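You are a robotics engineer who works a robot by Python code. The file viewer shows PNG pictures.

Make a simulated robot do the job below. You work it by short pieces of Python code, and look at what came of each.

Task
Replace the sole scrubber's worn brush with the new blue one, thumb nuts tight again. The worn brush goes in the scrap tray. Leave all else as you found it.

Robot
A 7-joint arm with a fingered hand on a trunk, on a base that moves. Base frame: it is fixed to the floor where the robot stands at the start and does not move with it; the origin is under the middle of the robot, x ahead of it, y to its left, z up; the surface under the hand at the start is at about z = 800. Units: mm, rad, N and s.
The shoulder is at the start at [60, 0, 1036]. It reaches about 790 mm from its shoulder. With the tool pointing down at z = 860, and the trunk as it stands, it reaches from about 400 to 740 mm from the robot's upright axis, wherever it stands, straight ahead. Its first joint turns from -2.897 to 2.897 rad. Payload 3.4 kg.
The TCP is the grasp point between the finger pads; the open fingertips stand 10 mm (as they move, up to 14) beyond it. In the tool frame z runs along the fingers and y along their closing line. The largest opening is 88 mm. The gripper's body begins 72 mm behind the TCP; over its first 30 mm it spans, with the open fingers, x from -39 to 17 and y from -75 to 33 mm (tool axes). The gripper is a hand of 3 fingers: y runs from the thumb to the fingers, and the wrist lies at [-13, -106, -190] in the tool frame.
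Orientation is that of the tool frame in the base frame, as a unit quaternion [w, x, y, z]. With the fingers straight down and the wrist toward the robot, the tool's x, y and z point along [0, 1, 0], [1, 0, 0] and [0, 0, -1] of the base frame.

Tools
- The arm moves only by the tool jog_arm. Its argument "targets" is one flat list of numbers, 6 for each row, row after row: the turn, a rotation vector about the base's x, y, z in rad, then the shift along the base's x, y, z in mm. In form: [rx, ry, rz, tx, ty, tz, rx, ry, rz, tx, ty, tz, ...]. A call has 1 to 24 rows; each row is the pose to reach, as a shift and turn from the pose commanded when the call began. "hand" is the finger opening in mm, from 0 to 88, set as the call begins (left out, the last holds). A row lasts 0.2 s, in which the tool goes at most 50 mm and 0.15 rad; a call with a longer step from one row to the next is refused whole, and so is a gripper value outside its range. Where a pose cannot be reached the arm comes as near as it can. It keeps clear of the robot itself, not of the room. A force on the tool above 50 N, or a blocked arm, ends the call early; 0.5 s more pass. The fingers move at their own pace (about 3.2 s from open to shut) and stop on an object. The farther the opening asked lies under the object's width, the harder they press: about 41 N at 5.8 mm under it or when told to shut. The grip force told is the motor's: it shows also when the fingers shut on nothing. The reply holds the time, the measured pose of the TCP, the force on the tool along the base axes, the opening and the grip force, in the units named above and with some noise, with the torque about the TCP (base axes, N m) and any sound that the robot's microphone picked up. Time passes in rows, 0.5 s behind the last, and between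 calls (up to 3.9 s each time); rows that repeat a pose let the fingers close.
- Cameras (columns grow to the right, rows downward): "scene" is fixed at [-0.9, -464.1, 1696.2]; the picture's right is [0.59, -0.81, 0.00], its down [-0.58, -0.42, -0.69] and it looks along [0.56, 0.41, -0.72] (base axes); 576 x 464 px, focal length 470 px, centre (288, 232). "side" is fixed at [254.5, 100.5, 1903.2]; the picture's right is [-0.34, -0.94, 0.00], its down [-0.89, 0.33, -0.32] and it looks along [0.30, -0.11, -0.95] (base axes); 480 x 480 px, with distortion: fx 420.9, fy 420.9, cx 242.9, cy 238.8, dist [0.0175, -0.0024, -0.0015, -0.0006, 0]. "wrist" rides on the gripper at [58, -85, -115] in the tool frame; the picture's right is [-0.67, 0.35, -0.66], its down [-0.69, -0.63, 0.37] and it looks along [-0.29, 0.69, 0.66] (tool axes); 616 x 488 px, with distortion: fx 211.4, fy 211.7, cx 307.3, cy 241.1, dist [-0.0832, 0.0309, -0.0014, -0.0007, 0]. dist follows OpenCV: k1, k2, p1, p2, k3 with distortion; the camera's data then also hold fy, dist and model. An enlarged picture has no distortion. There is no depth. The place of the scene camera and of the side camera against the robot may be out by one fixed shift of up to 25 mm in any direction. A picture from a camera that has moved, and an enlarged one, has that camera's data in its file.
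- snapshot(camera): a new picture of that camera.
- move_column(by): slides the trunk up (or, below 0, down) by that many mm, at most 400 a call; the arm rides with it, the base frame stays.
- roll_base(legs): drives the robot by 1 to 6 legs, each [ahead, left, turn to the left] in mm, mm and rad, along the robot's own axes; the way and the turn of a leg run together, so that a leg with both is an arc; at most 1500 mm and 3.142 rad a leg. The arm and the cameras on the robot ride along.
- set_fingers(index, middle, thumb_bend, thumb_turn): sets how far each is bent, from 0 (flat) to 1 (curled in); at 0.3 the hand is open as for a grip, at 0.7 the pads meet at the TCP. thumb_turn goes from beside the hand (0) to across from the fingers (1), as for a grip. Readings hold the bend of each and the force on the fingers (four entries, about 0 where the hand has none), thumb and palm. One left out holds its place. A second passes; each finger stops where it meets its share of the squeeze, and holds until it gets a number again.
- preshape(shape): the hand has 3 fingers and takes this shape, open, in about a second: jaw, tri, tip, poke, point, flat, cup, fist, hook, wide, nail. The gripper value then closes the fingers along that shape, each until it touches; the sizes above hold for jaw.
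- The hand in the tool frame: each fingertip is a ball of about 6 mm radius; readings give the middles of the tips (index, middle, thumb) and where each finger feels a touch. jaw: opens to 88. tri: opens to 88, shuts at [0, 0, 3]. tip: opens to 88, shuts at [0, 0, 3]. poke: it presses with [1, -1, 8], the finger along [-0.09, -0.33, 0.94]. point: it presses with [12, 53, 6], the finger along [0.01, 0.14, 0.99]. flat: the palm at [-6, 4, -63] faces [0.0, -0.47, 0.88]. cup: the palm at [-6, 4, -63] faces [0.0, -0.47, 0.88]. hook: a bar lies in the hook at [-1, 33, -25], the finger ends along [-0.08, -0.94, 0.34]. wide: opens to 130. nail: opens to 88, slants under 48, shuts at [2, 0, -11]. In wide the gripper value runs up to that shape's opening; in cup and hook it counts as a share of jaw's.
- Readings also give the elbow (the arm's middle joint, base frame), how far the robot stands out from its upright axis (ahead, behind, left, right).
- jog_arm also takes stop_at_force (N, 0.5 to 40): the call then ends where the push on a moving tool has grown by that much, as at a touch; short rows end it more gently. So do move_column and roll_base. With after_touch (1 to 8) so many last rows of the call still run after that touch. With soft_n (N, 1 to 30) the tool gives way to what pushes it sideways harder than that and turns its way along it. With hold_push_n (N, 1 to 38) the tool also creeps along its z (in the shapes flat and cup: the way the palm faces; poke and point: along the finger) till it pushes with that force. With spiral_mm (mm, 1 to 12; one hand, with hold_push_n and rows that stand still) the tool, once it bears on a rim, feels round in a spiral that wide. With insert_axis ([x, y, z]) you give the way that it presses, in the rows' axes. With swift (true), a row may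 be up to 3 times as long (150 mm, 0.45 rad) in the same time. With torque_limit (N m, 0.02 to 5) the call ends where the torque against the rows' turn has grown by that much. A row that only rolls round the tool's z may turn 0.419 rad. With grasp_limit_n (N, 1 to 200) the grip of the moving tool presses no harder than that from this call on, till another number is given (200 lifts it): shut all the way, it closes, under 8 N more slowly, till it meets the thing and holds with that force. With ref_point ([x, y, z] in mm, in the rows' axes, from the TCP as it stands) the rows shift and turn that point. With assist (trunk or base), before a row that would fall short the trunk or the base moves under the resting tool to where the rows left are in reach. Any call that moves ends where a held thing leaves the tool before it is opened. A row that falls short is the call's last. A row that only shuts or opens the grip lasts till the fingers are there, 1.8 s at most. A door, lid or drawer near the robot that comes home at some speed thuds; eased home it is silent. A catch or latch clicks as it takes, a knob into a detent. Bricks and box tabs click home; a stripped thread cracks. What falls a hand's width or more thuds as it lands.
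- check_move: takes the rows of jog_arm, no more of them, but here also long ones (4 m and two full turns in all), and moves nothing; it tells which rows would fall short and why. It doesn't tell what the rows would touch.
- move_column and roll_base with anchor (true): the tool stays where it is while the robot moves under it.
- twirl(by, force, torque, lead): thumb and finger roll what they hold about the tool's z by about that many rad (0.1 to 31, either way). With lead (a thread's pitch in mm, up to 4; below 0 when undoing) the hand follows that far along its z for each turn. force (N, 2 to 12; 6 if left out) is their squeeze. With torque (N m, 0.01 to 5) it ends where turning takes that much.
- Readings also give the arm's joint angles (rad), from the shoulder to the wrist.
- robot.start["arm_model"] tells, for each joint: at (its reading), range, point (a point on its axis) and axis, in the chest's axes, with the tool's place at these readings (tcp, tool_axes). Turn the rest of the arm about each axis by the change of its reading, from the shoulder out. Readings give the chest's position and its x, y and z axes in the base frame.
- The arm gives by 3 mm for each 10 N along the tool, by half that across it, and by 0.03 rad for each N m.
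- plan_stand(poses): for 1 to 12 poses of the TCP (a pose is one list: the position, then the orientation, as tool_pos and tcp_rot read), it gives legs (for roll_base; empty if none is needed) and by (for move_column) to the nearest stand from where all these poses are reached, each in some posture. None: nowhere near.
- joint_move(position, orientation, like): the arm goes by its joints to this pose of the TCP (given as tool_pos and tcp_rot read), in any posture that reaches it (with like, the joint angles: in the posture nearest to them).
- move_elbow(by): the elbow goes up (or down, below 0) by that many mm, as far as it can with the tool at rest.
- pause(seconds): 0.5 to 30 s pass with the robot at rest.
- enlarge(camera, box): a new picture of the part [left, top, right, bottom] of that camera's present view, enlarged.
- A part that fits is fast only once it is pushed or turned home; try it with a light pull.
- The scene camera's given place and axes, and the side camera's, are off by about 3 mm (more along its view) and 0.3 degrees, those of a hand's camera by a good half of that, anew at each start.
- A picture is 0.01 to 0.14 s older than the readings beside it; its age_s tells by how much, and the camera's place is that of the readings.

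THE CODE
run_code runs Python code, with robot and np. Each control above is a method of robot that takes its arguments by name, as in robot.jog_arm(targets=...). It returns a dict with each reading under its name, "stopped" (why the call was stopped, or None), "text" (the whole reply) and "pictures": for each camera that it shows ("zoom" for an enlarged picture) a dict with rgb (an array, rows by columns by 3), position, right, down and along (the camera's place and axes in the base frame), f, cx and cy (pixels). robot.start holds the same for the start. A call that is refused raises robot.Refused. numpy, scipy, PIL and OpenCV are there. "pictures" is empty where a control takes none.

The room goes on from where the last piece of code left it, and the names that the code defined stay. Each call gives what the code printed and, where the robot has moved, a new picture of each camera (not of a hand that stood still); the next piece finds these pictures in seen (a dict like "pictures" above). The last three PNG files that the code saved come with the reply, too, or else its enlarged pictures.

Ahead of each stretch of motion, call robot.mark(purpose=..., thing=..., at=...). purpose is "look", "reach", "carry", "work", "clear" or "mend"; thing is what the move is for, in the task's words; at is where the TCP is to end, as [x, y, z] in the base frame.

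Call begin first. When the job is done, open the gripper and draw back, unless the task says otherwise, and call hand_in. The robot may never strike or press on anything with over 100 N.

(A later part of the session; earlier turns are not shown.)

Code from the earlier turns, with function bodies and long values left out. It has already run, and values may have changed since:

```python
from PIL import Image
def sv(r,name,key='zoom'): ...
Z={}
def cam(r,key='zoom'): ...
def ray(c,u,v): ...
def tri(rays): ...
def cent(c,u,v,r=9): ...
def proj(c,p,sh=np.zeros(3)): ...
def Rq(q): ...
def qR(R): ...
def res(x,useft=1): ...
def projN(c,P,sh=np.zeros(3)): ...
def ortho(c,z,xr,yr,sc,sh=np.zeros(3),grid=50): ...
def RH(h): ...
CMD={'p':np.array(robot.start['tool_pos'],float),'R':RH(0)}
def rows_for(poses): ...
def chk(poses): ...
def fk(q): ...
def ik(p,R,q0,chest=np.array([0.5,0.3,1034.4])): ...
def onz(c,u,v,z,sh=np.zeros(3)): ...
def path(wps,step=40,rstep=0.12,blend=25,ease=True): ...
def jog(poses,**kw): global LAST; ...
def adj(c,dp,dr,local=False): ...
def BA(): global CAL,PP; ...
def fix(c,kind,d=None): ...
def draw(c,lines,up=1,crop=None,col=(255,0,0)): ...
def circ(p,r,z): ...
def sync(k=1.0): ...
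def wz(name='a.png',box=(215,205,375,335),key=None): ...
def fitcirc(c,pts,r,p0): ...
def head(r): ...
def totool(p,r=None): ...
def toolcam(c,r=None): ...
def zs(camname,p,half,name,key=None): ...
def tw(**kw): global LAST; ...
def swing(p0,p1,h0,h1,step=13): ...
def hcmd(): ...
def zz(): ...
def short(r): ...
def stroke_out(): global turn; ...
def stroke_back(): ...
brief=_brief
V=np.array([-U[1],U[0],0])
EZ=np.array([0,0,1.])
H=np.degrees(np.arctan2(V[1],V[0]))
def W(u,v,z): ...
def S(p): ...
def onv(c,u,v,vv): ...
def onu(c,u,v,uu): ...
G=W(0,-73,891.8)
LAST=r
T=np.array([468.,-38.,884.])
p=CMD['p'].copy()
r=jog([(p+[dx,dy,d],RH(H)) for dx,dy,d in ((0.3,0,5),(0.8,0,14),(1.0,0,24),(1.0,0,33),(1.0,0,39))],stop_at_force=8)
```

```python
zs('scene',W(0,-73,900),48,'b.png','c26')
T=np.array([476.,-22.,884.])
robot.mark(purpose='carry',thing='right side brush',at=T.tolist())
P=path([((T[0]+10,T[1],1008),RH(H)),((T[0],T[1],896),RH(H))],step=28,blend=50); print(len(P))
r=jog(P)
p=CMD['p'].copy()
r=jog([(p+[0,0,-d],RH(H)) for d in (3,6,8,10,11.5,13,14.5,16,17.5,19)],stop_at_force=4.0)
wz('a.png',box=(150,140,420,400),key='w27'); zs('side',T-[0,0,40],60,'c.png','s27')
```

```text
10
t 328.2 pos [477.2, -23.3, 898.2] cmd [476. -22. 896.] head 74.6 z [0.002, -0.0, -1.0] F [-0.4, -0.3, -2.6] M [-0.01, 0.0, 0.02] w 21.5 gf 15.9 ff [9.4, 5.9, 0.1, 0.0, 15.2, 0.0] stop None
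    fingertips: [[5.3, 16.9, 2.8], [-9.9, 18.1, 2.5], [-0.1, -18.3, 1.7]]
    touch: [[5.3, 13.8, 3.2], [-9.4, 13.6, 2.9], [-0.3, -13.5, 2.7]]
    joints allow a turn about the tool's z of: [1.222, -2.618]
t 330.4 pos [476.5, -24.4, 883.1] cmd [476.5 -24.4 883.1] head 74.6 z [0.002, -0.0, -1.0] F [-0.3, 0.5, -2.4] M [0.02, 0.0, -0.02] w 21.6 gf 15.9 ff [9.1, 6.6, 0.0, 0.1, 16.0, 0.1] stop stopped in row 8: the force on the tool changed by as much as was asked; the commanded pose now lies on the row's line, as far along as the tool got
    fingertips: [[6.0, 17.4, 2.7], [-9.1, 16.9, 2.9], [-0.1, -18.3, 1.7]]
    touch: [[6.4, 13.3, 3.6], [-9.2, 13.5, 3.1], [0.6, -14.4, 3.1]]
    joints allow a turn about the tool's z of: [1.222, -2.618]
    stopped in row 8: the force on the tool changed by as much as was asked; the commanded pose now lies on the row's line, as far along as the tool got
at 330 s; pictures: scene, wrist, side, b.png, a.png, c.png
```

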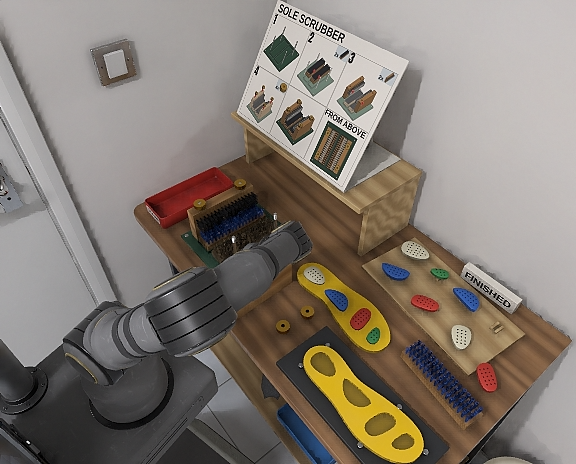

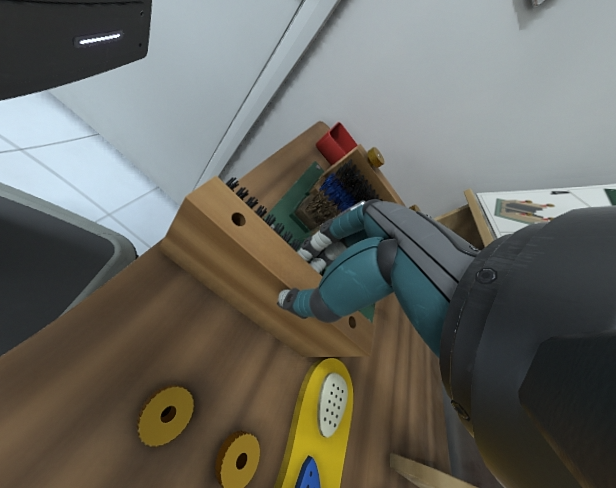

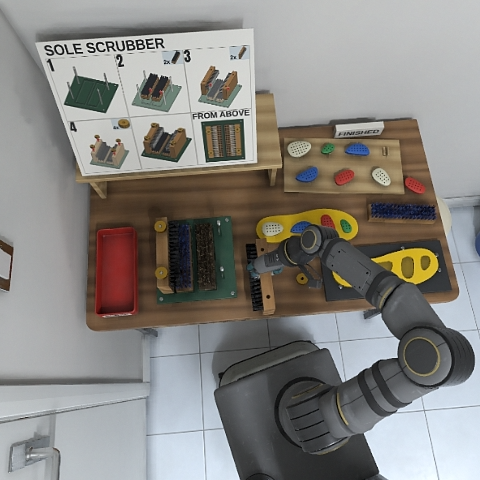

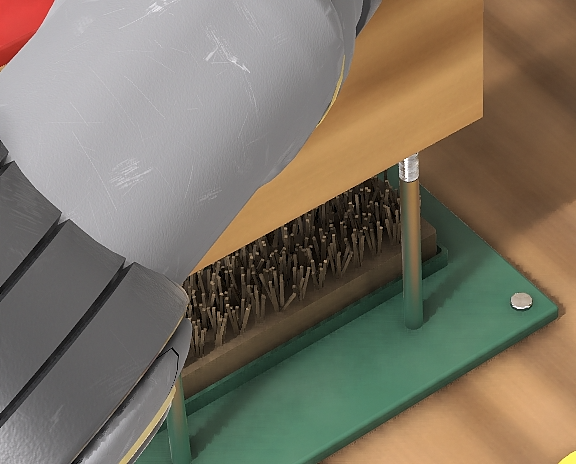

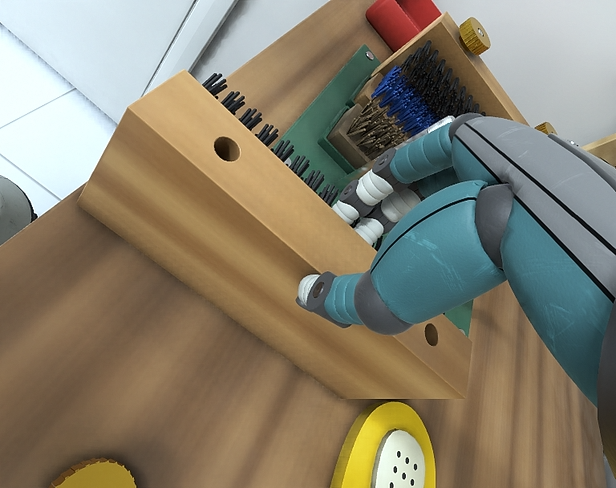

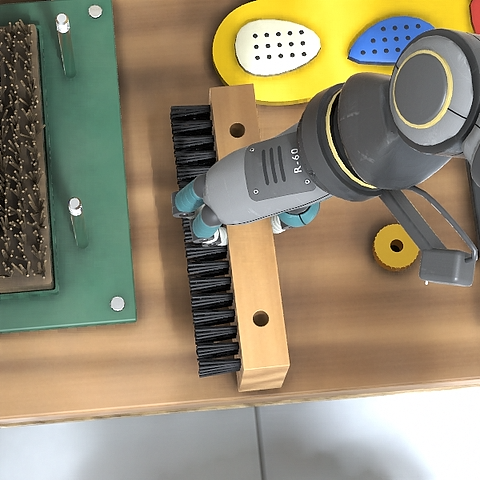

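```python
p=CMD['p']+[0,0,-0.8]
r=jog([(p,RH(H))])
robot.mark(purpose='clear',thing='right side brush',at=(p+[0,0,50]).tolist())
r=jog([(p,RH(H))],hand=40); rT=LAST
wz('a.png',box=(150,140,420,400),key='w28')
zs('side',W(0,-20,830),42,'c.png','s28'); zs('scene',W(-20,0,840),48,'b.png','c28')
```

```text
t 330.9 pos [476.4, -24.4, 883.0] cmd [476.5 -24.4 882.3] head 74.6 z [0.002, -0.0, -1.0] F [0.9, -0.5, -0.3] M [-0.02, 0.01, 0.05] w 21.5 gf 15.2 ff [9.6, 6.7, 0.0, 0.2, 16.3, 0.0] stop None
    fingertips: [[6.0, 17.4, 2.7], [-9.1, 16.9, 2.9], [-0.1, -18.3, 1.7]]
    touch: [[6.0, 13.9, 3.7], [-8.1, 13.8, 3.1], [-0.6, -14.0, 3.3]]
    joints allow a turn about the tool's z of: [1.047, -2.618]
t 332.3 pos [475.7, -22.8, 882.7] cmd [476.5 -24.4 882.3] head 74.6 z [0.002, -0.0, -1.0] F [0.5, -0.2, 1.0] M [0.03, 0.01, -0.01] w 41.0 gf 0.0 ff [0.1, 0.3, 0.0, 0.0, 0.0, 0.1] stop None
    mean force: [0.32, -0.33, 1.32]
    fingertips: [[4.7, 27.1, 3.2], [-9.8, 25.8, 2.6], [-0.5, -26.6, 2.1]]
    joints allow a turn about the tool's z of: [1.047, -2.618]
at 332 s; pictures: scene, wrist, side, a.png, c.png, b.png
```

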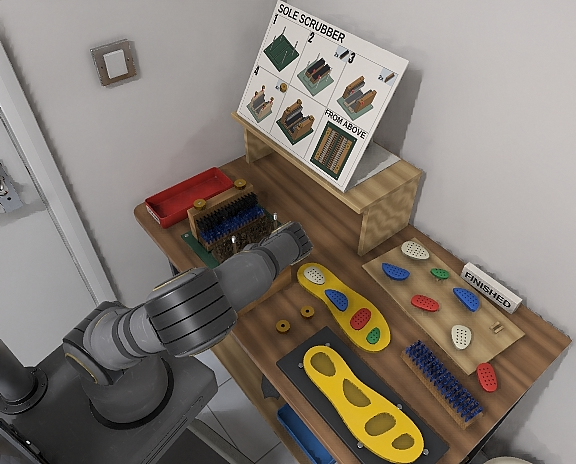

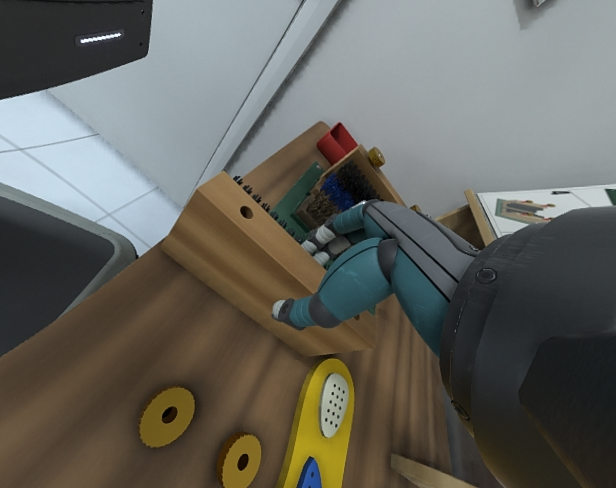

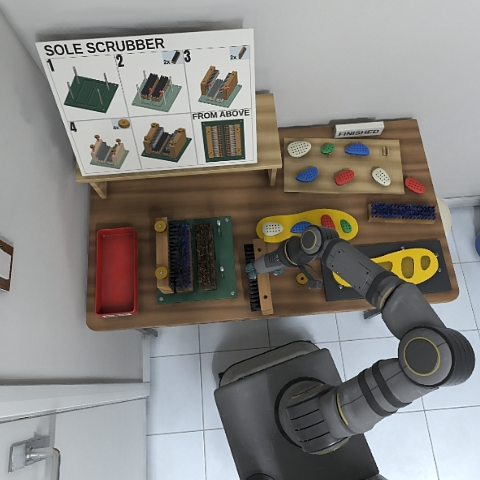

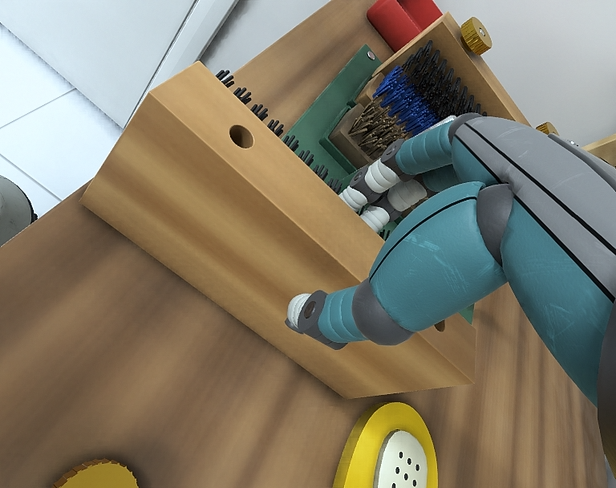

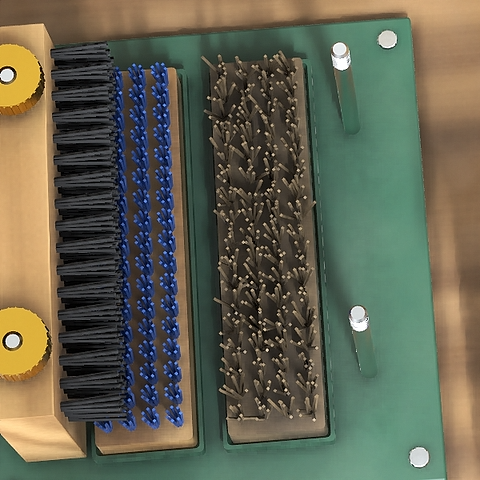

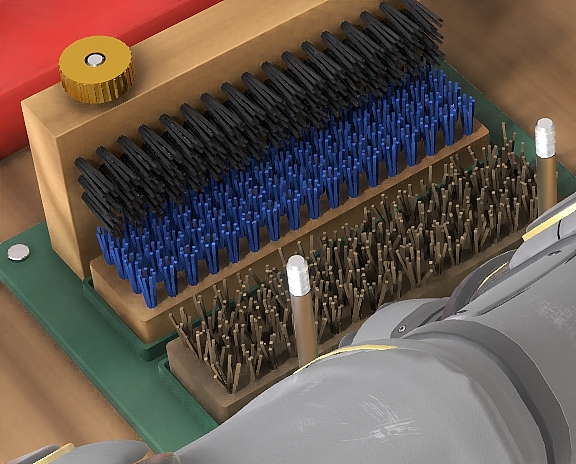

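```python
p=CMD['p'].copy()
r=jog([(p+[0,0,d]-V*d*0.7,RH(H)) for d in (0.7,1.4,2.2,3,3,3)])
wz('a.png',box=(150,140,420,400),key='w29'); zs('side',T-[0,0,40],60,'c.png','s29')
```

```text
t 333.6 pos [475.7, -25.9, 885.0] cmd [475.95 -26.43 885.3 ] head 74.6 z [0.002, -0.0, -1.0] F [0.1, 0.1, -0.3] M [-0.01, -0.01, 0.0] w 40.3 gf 0.1 ff [0.1, 0.0, 0.0, 0.0, 0.0, 0.0] stop None
    mean force: [-0.05, 0.2, -0.35]
    fingertips: [[4.6, 25.9, 2.8], [-9.8, 25.8, 2.6], [-0.5, -26.6, 2.1]]
    joints allow a turn about the tool's z of: [1.222, -2.618]
at 334 s; pictures: scene, wrist, side, a.png, c.png
```

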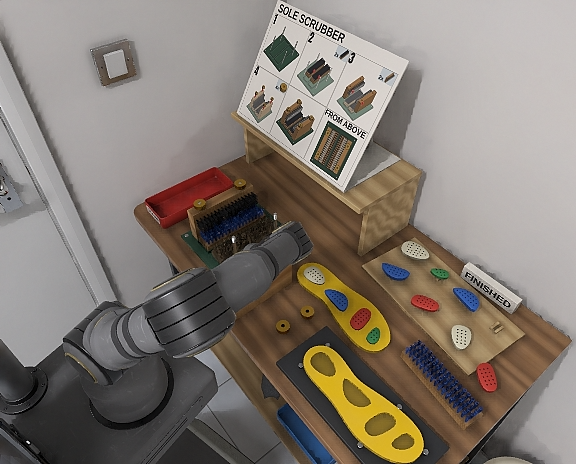

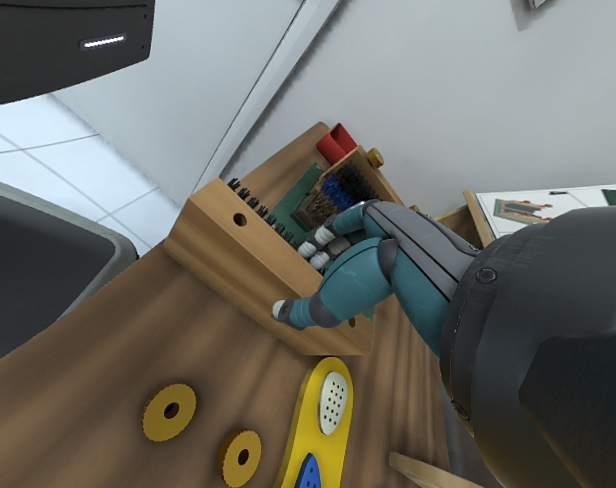

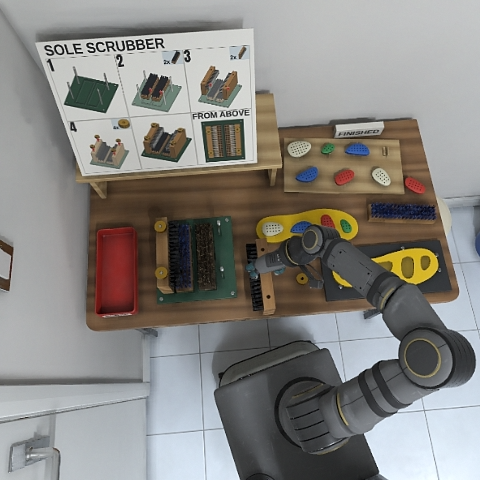

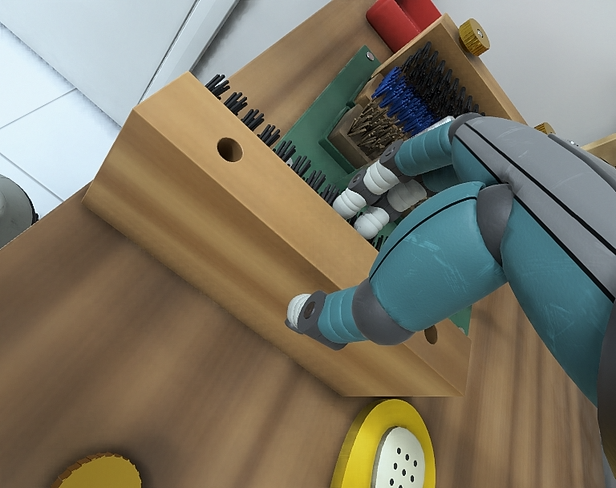

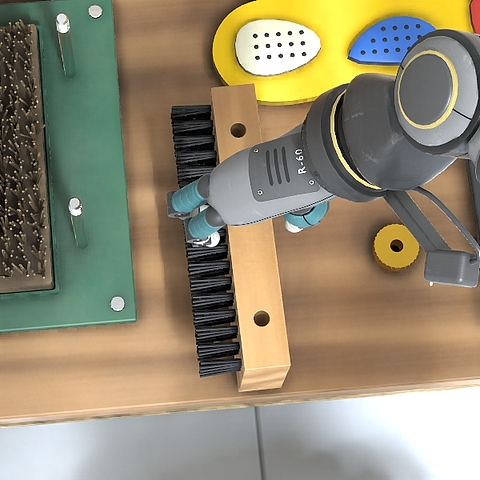

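```python
def rect(u0,u1,v0,v1,z,f=None): f=f or W; return [f(u0,v0,z),f(u1,v0,z),f(u1,v1,z),f(u0,v1,z),f(u0,v0,z)]
cw,cs,cc,cc2=fix(Z['rnw'],'w0'),fix(Z['s28'],'side'),fix(Z['c28'],'scene'),fix(Z['c20'],'scene')
for n,rs in dict(blueNR=[ray(cw,143,201),ray(cs,190,434),ray(cc,146,324)],wornNL=[ray(cw,183,258),ray(cs,224,431),ray(cc,167,346)],wornNR=[ray(cs,323,425),ray(cc,224,408)],blueFR=[ray(cs,176,69),ray(cc,489,127)],rimNL=[ray(cw,148,261),ray(cs,222,451),ray(cc,156,360)],rimNR=[ray(cw,243,389),ray(cs,335,440),ray(cc2,329,383)],rimBlueNR=[ray(cw,134,236),ray(cs,204,452),ray(cc,146,353)]).items():
    p,e=tri(rs); print(n,S(p),e)
L=[rect(-86,86,-52,-8,826),rect(-86,86,8,52,826),rect(-90,90,-56,-4,816)]
Image.fromarray(draw(cs,L,2)).save('a.png'); Image.fromarray(draw(cc,L+[rect(-85,85,10,50,850)],2)).save('b.png'); Image.fromarray(draw(cw,L+[rect(-85,85,10,50,850)],2)).save('c.png')
```

```text
blueNR [-86.7   10.44 822.76] [0.9, 1.05, 0.33]
wornNL [-88.06  -8.36 826.7 ] [2.03, 2.17, 0.27]
wornNR [-88.29 -50.96 826.5 ] [0.13, 0.13]
blueFR [ 87.69   6.96 832.19] [0.95, 0.95]
rimNL [-93.64  -4.68 817.59] [0.53, 0.87, 1.09]
rimNR [-92.26 -55.4  813.69] [0.55, 0.48, 1.03]
rimBlueNR [-92.58   4.07 814.41] [0.71, 0.88, 0.26]
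at 334 s; pictures: a.png, b.png, c.png
```

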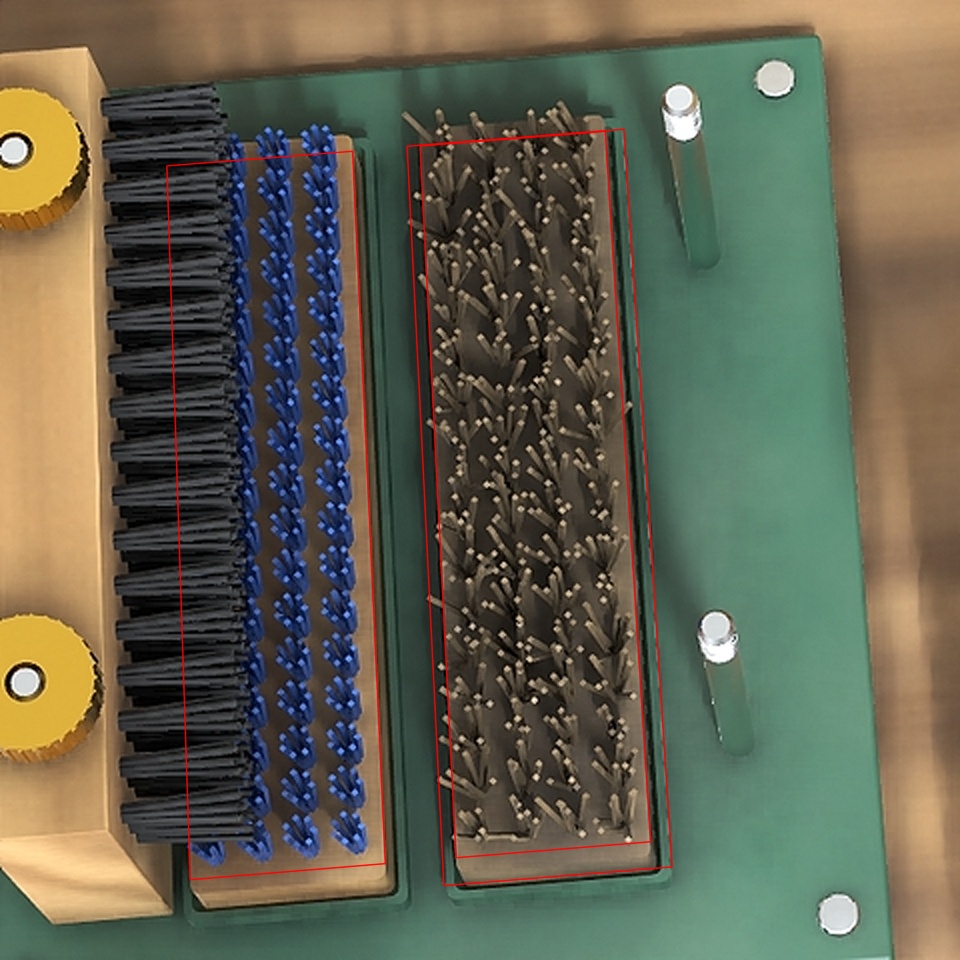

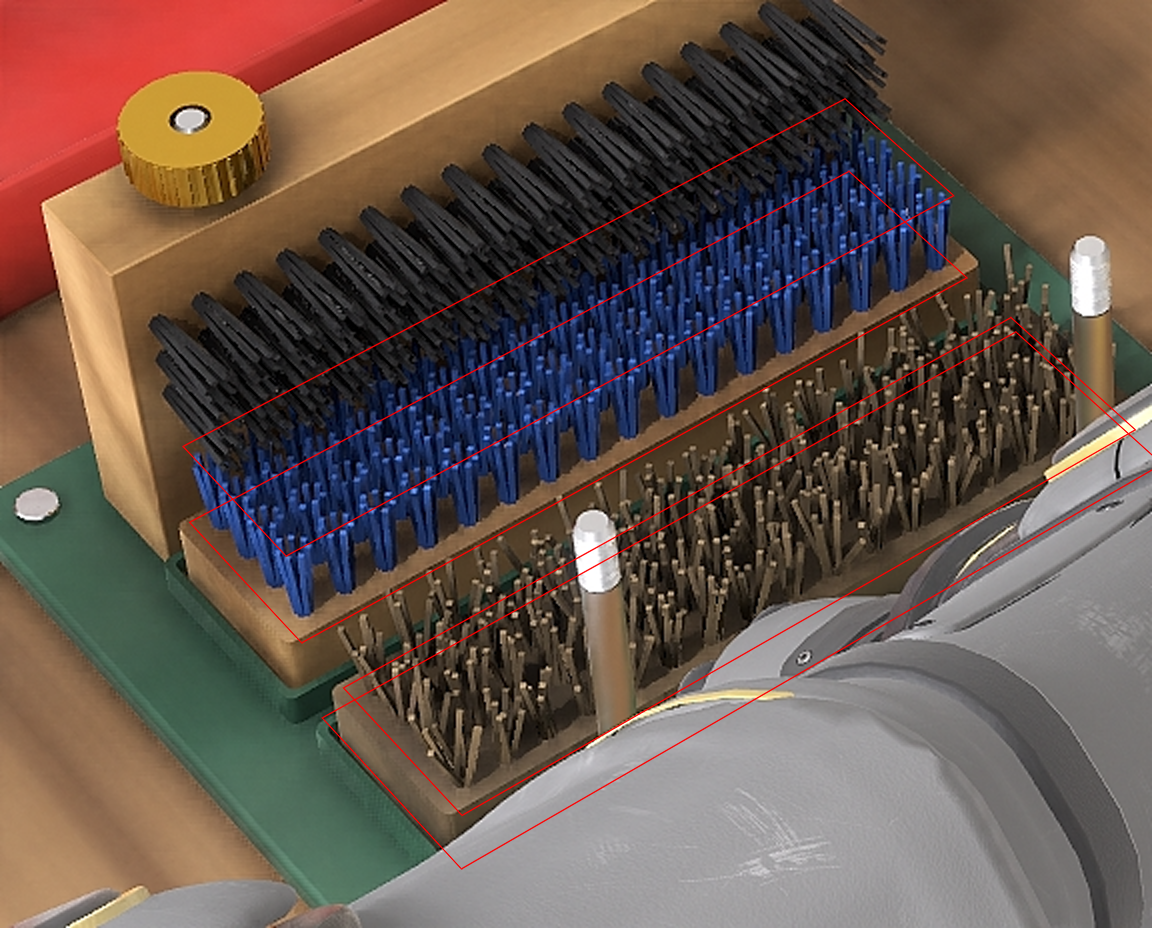

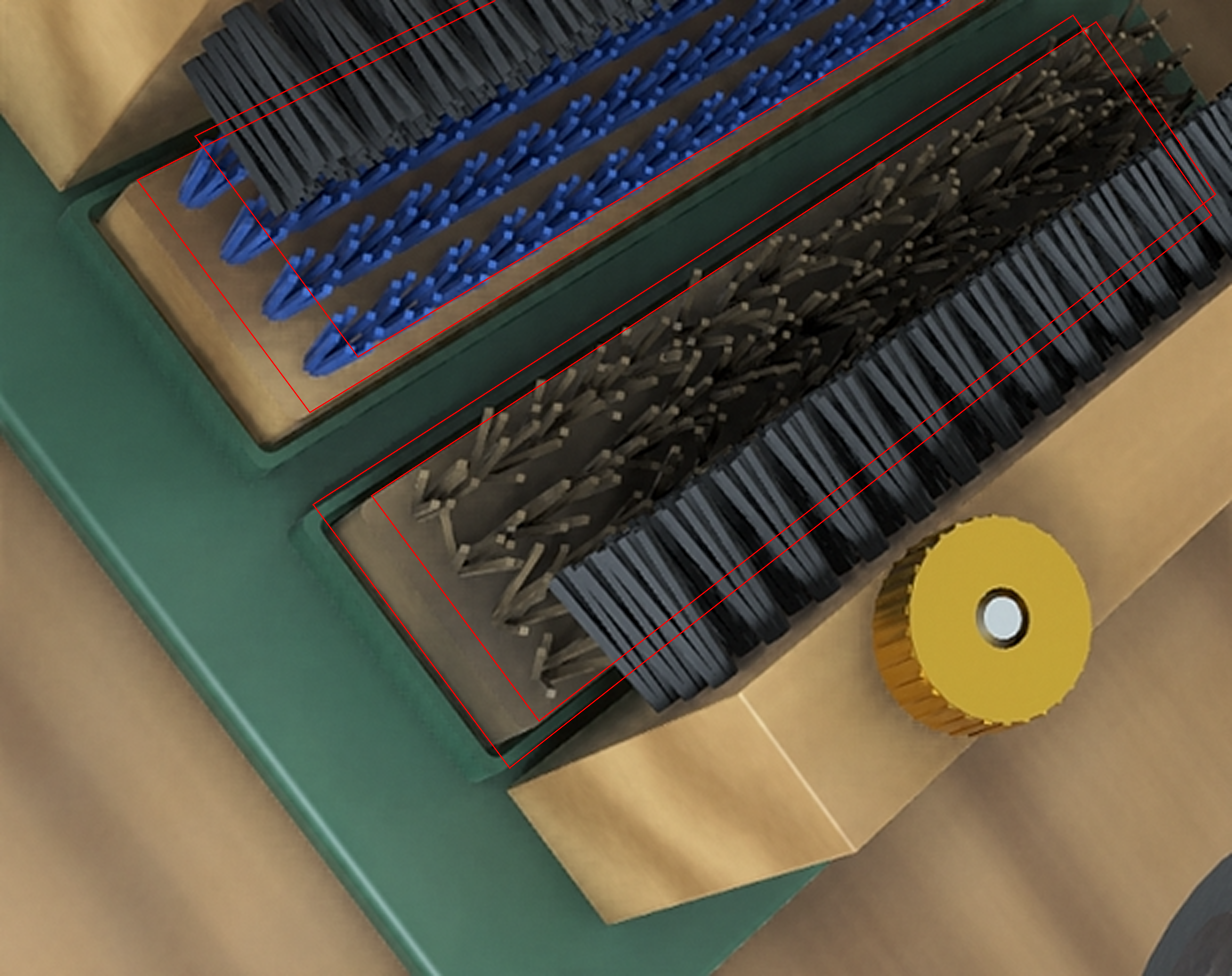

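```python
GW=W(-1,-52.5,823.3)
robot.mark(purpose='reach',thing='worn brush',at=GW.tolist())
p=CMD['p'].copy()
P=path([((p[0],p[1],945),RH(H)),(GW+[0,0,122],RH(H)),(GW+[0,0,75],RH(H))],step=35,blend=25)
for q,_ in P: print(S(q))
r=jog(P)
r=robot.set_fingers(index=0.28,middle=0.28,thumb_bend=0.62); LAST=r; brief(r); print(r['bend'],S(r['tool_pos']))
wz('a.png',box=(150,140,420,400),key='w30'); zs('side',W(0,-30,850),42,'c.png','s30'); wz('b.png',key='w30b')
```

```text
[ -74.41 -179.93  898.09]
[ -73.74 -178.77  929.96]
[ -61.17 -156.94  945.05]
[ -45.2  -129.23  945.12]
[ -29.24 -101.52  945.18]
[-13.27 -73.8  945.22]
[ -1.36 -53.12 928.63]
[ -1.  -52.5 907.9]
[ -1.  -52.5 898.3]
t 335.9 pos [582.0, 77.9, 896.7] cmd [580.33  77.16 898.3 ] head 74.7 z [0.002, -0.002, -1.0] F [0.1, 0.3, 1.0] M [0.02, -0.04, 0.01] w 40.3 gf 0.0 ff [0.0, 0.1, 0.1, 0.0, 0.0, 0.1] stop None
    fingertips: [[4.6, 25.9, 2.8], [-9.8, 25.8, 2.6], [-0.5, -26.6, 2.1]]
    joints allow a turn about the tool's z of: [1.047, -2.094]
t 337.3 pos [581.9, 77.8, 896.8] cmd [580.33  77.16 898.3 ] head 74.7 z [0.004, -0.003, -1.0] F [0.2, -0.4, -0.9] M [-0.06, 0.03, 0.0] w 44.6 gf 0.0 ff [0.1, 0.1, 0.0, 0.0, 0.0, 0.0] stop None
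    mean force: [0.12, 0.03, 0.15]
    fingertips: [[5.1, 43.7, 3.1], [-9.5, 52.3, 3.0], [1.4, -16.3, 3.5]]
[0.36, 0.28, 0.48, 1.0] [  0.35 -51.47 896.8 ]
at 337 s; pictures: scene, wrist, side, a.png, c.png, b.png
```

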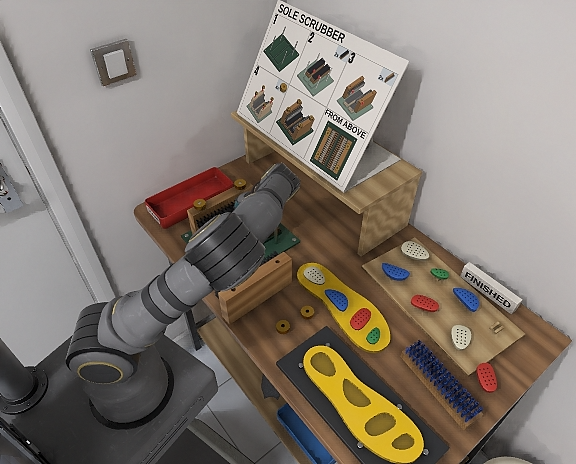

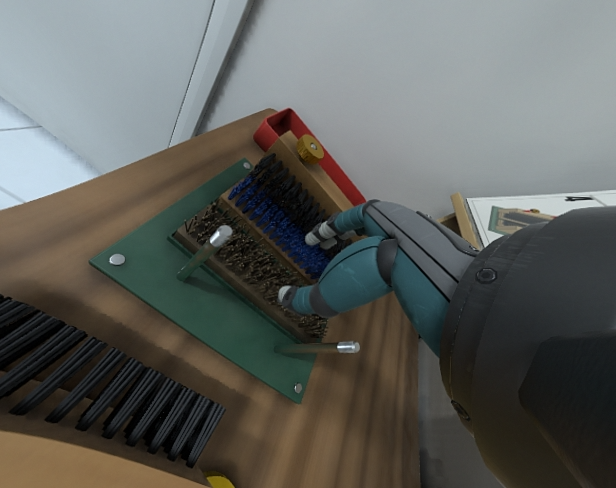

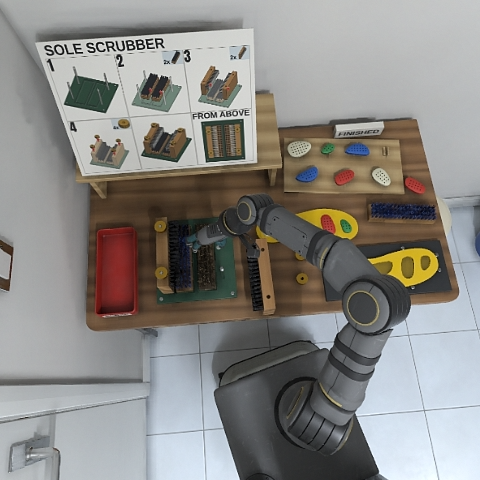

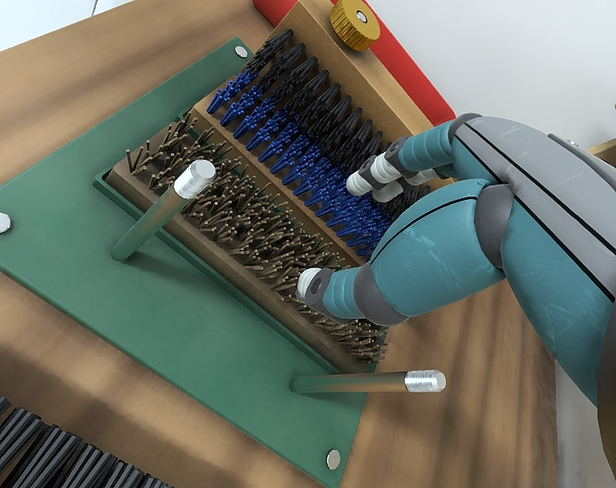

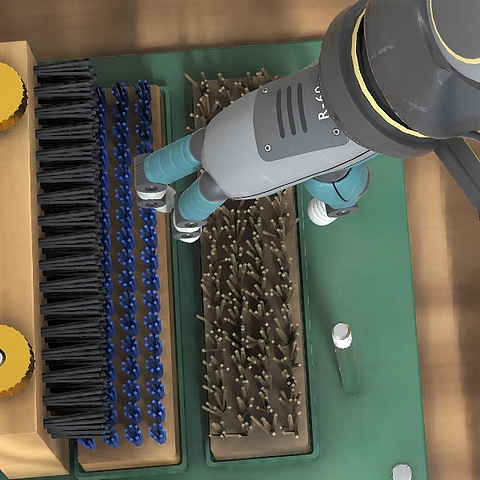

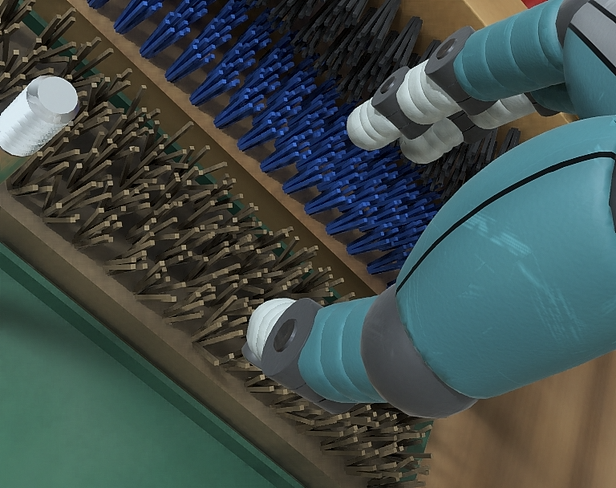

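```python
sync(0.8)
r=jog(path([(GW+[0,0,40],RH(H))],step=20)); print(r['bend'],S(r['tool_pos']))
zs('side',W(0,-30,850),42,'c.png','s31'); wz('b.png',key='w31b')
```

```text
t 338.6 pos [579.4, 77.8, 862.8] cmd [580.33  77.16 863.3 ] head 74.7 z [0.002, -0.002, -1.0] F [0.2, -0.5, 0.1] M [-0.01, 0.0, -0.01] w 50.8 gf 0.0 ff [0.0, 0.1, 0.0, 0.1, 0.0, 0.0] stop None
    fingertips: [[5.0, 49.7, 2.2], [-9.5, 52.3, 3.0], [1.4, -16.3, 3.5]]
    joints allow a turn about the tool's z of: [1.047, -2.269]
[0.29, 0.28, 0.47, 1.0] [ -2.06 -52.13 862.8 ]
at 339 s; pictures: scene, wrist, side, c.png, b.png
```

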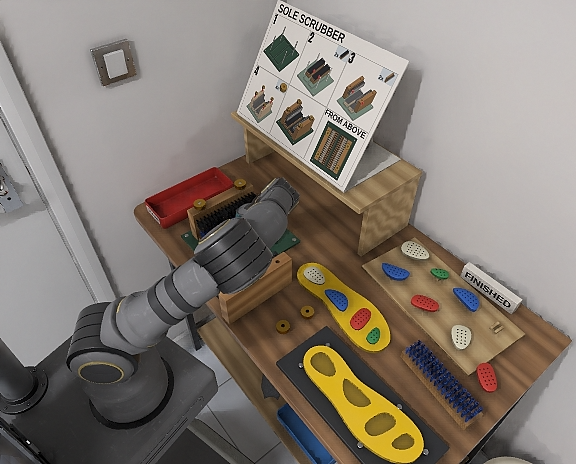

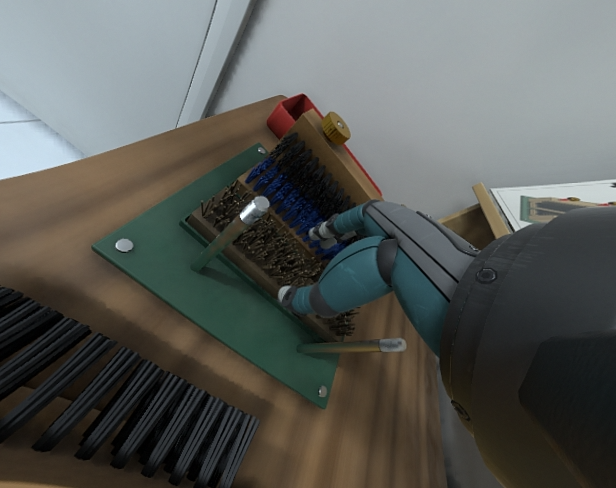

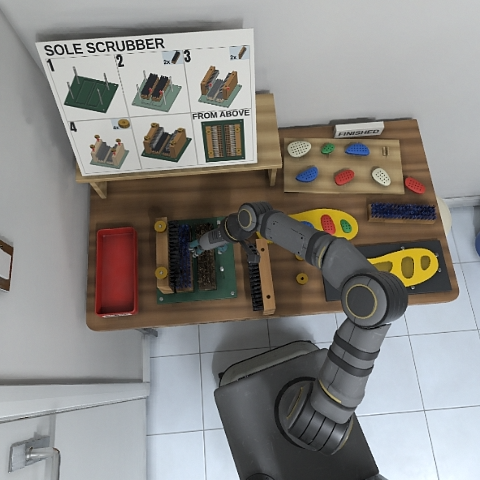

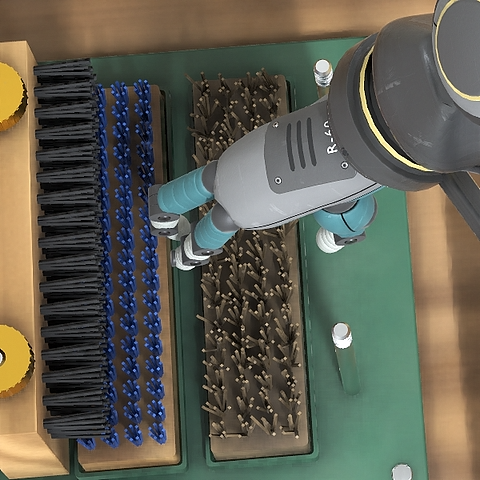

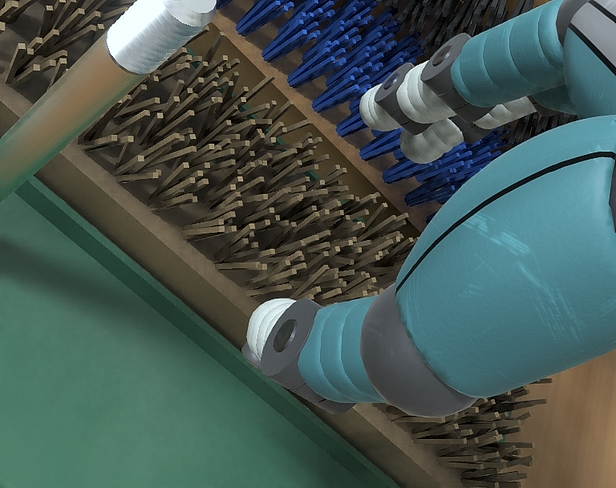

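```python
GW=W(-0.5,-51.9,823.5)
r=jog([(GW+[0,0,d],RH(H)) for d in (34,28,23,19,15,12,9,6,4,2,0)],stop_at_force=3); print(r['bend'],S(r['tool_pos']))
zs('side',W(0,-30,850),42,'c.png','s32'); wz('b.png',key='w32b')
```

```text
t 340.6 pos [579.6, 79.7, 841.5] cmd [579.6  79.7 841.5] head 74.7 z [0.004, -0.003, -1.0] F [0.0, -0.1, 0.3] M [0.02, -0.01, 0.01] w 55.4 gf 0.0 ff [0.0, 0.0, 0.0, 0.1, 0.0, 0.1] stop stopped in row 7: the force on the tool changed by as much as was asked; the commanded pose now lies on the row's line, as far along as the tool got
    fingertips: [[5.6, 54.2, 0.2], [-8.5, 53.8, 3.6], [1.4, -16.3, 3.5]]
    joints allow a turn about the tool's z of: [1.047, -2.269]
    stopped in row 7: the force on the tool changed by as much as was asked; the commanded pose now lies on the row's line, as far along as the tool got
[0.26, 0.27, 0.47, 1.0] [ -2.37 -50.25 841.5 ]
at 341 s; pictures: scene, wrist, side, c.png, b.png
```

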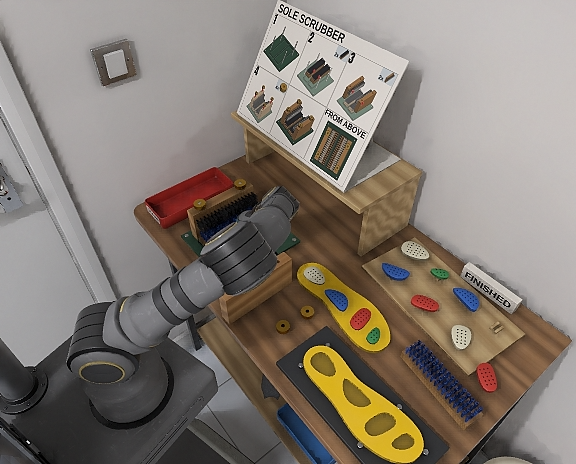

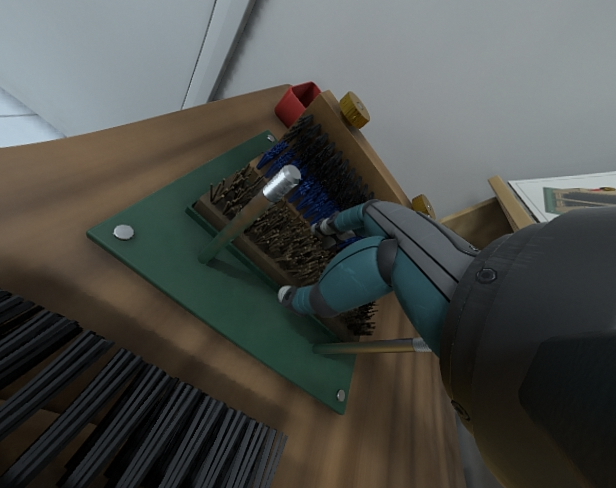

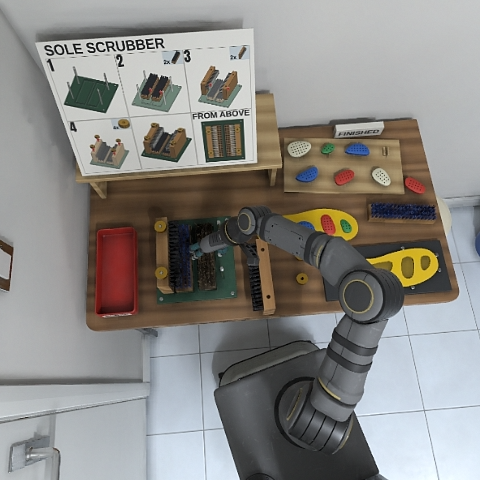

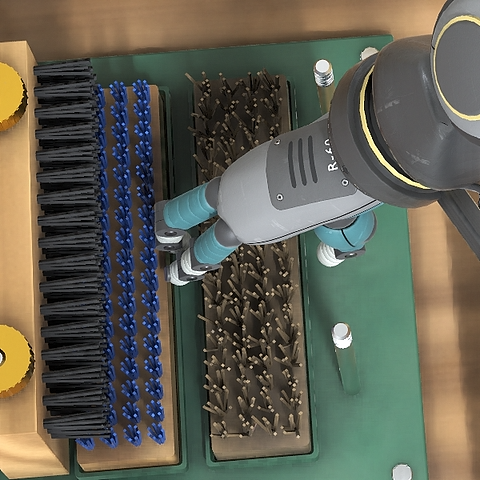

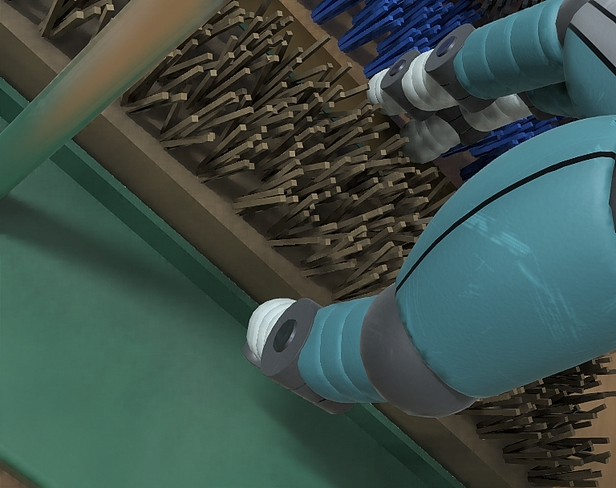

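```python
p=CMD['p'].copy()
r=jog([(p+V*1.2-EZ*1,RH(H)),(p+V*2-EZ*2,RH(H)),(p+V*2-EZ*3,RH(H))],stop_at_force=3); print(S(r['tool_pos']))
r=robot.set_fingers(index=0.42,middle=0.42,thumb_bend=0.78); LAST=r; brief(r); print(r['bend'],S(r['tool_pos']))
zs('side',W(0,-30,850),42,'c.png','s33'); wz('b.png',key='w33b')
```

```text
t 341.8 pos [580.0, 78.6, 839.4] cmd [580.13  81.63 838.5 ] head 74.6 z [0.002, 0.002, -1.0] F [-0.4, -0.8, 1.2] M [0.05, -0.06, -0.01] w 53.0 gf 0.7 ff [0.4, 1.6, 0.0, 0.1, 0.1, 0.0] stop None
    fingertips: [[4.9, 52.1, 0.5], [-8.5, 53.8, 3.6], [1.4, -16.3, 3.5]]
    touch: [[6.5, 42.2, -8.8], [-8.2, 63.1, -8.3], -]
    joints allow a turn about the tool's z of: [1.047, -2.269]
[ -1.7 -51.2 839.4]
t 343.1 pos [579.9, 78.1, 839.3] cmd [580.13  81.63 838.5 ] head 74.8 z [0.004, -0.003, -1.0] F [-0.7, -2.6, 1.8] M [0.05, 0.03, 0.05] w 37.5 gf 8.3 ff [1.8, 5.1, 0.1, 0.0, 9.3, 0.0] stop None
    mean force: [0.09, -0.5, 1.05]
    fingertips: [[6.2, 52.4, 0.8], [-9.1, 46.7, 3.5], [3.3, -0.3, 1.1]]
    touch: [[6.8, 43.1, -8.4], [-8.7, 44.0, 3.8], [3.9, 4.1, 0.9]]
[0.29, 0.32, 0.78, 1.0] [ -1.66 -51.71 839.3 ]
at 343 s; pictures: scene, wrist, side, c.png, b.png
```

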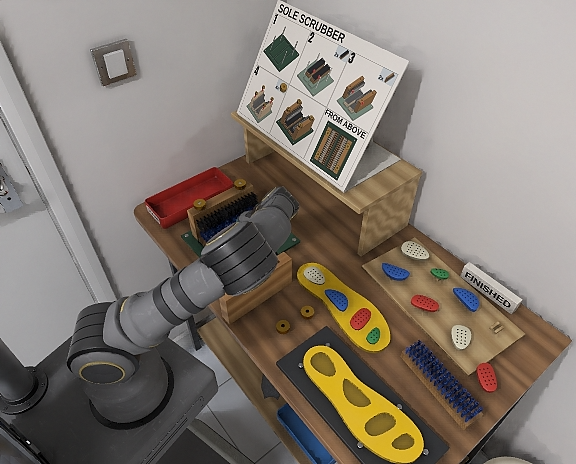

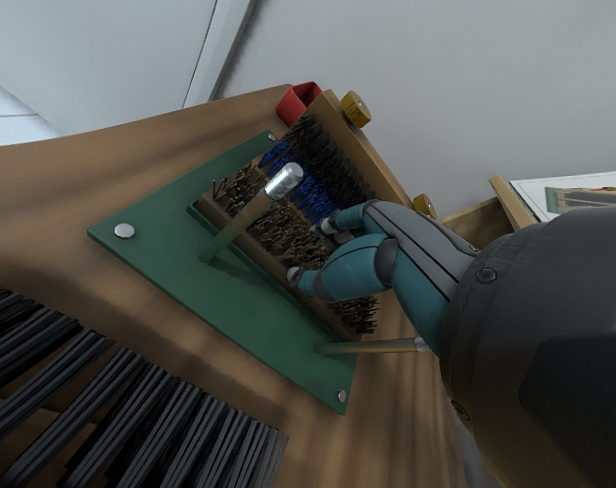

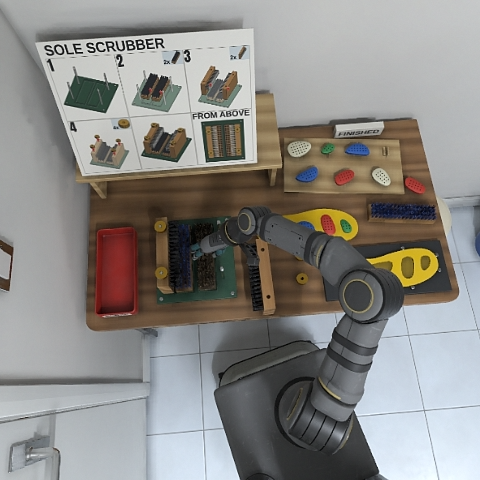

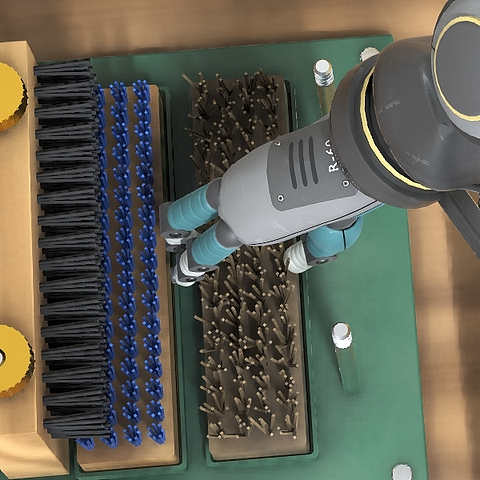

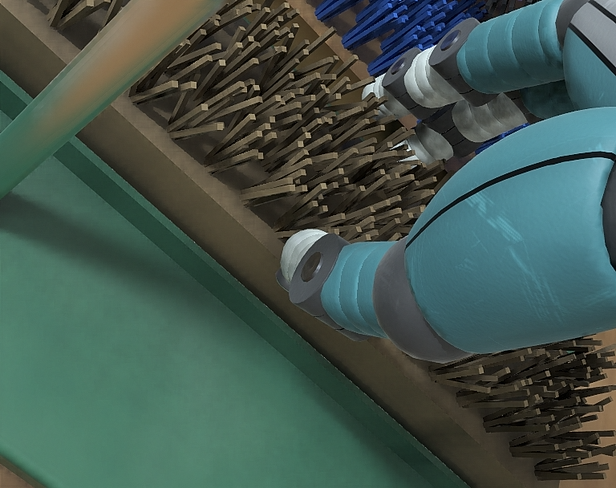

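```python
robot.mark(purpose='carry',thing='worn brush',at=[622,308,835])
CMD['p']=np.array([580,78.6,839.]); p=CMD['p'].copy()
r=jog([(p+EZ*d,RH(H)) for d in (2,5,10,16,22)],stop_at_force=7); print(S(r['tool_pos']))
wz('b.png',box=(150,140,420,400),key='w34'); zs('side',W(0,-30,850),42,'c.png','s34')
zs('side',[630,330,815],55,'a.png','stray')
```

```text
t 344.8 pos [579.8, 79.8, 860.1] cmd [580.   78.6 861. ] head 74.9 z [0.001, -0.008, -1.0] F [-1.1, -0.4, -1.6] M [-0.06, 0.01, 0.1] w 36.9 gf 8.1 ff [1.9, 5.9, 0.1, 0.0, 8.5, 0.0] stop None
    fingertips: [[6.2, 52.4, 0.8], [-9.6, 47.3, 4.8], [3.7, -0.1, 1.4]]
    touch: [[6.1, 44.7, -4.4], [-8.5, 44.4, 3.4], [3.9, 4.0, 1.3]]
    joints allow a turn about the tool's z of: [1.047, -2.269]
[ -2.2 -50.1 860.1]
at 345 s; pictures: scene, wrist, side, b.png, c.png, a.png
```

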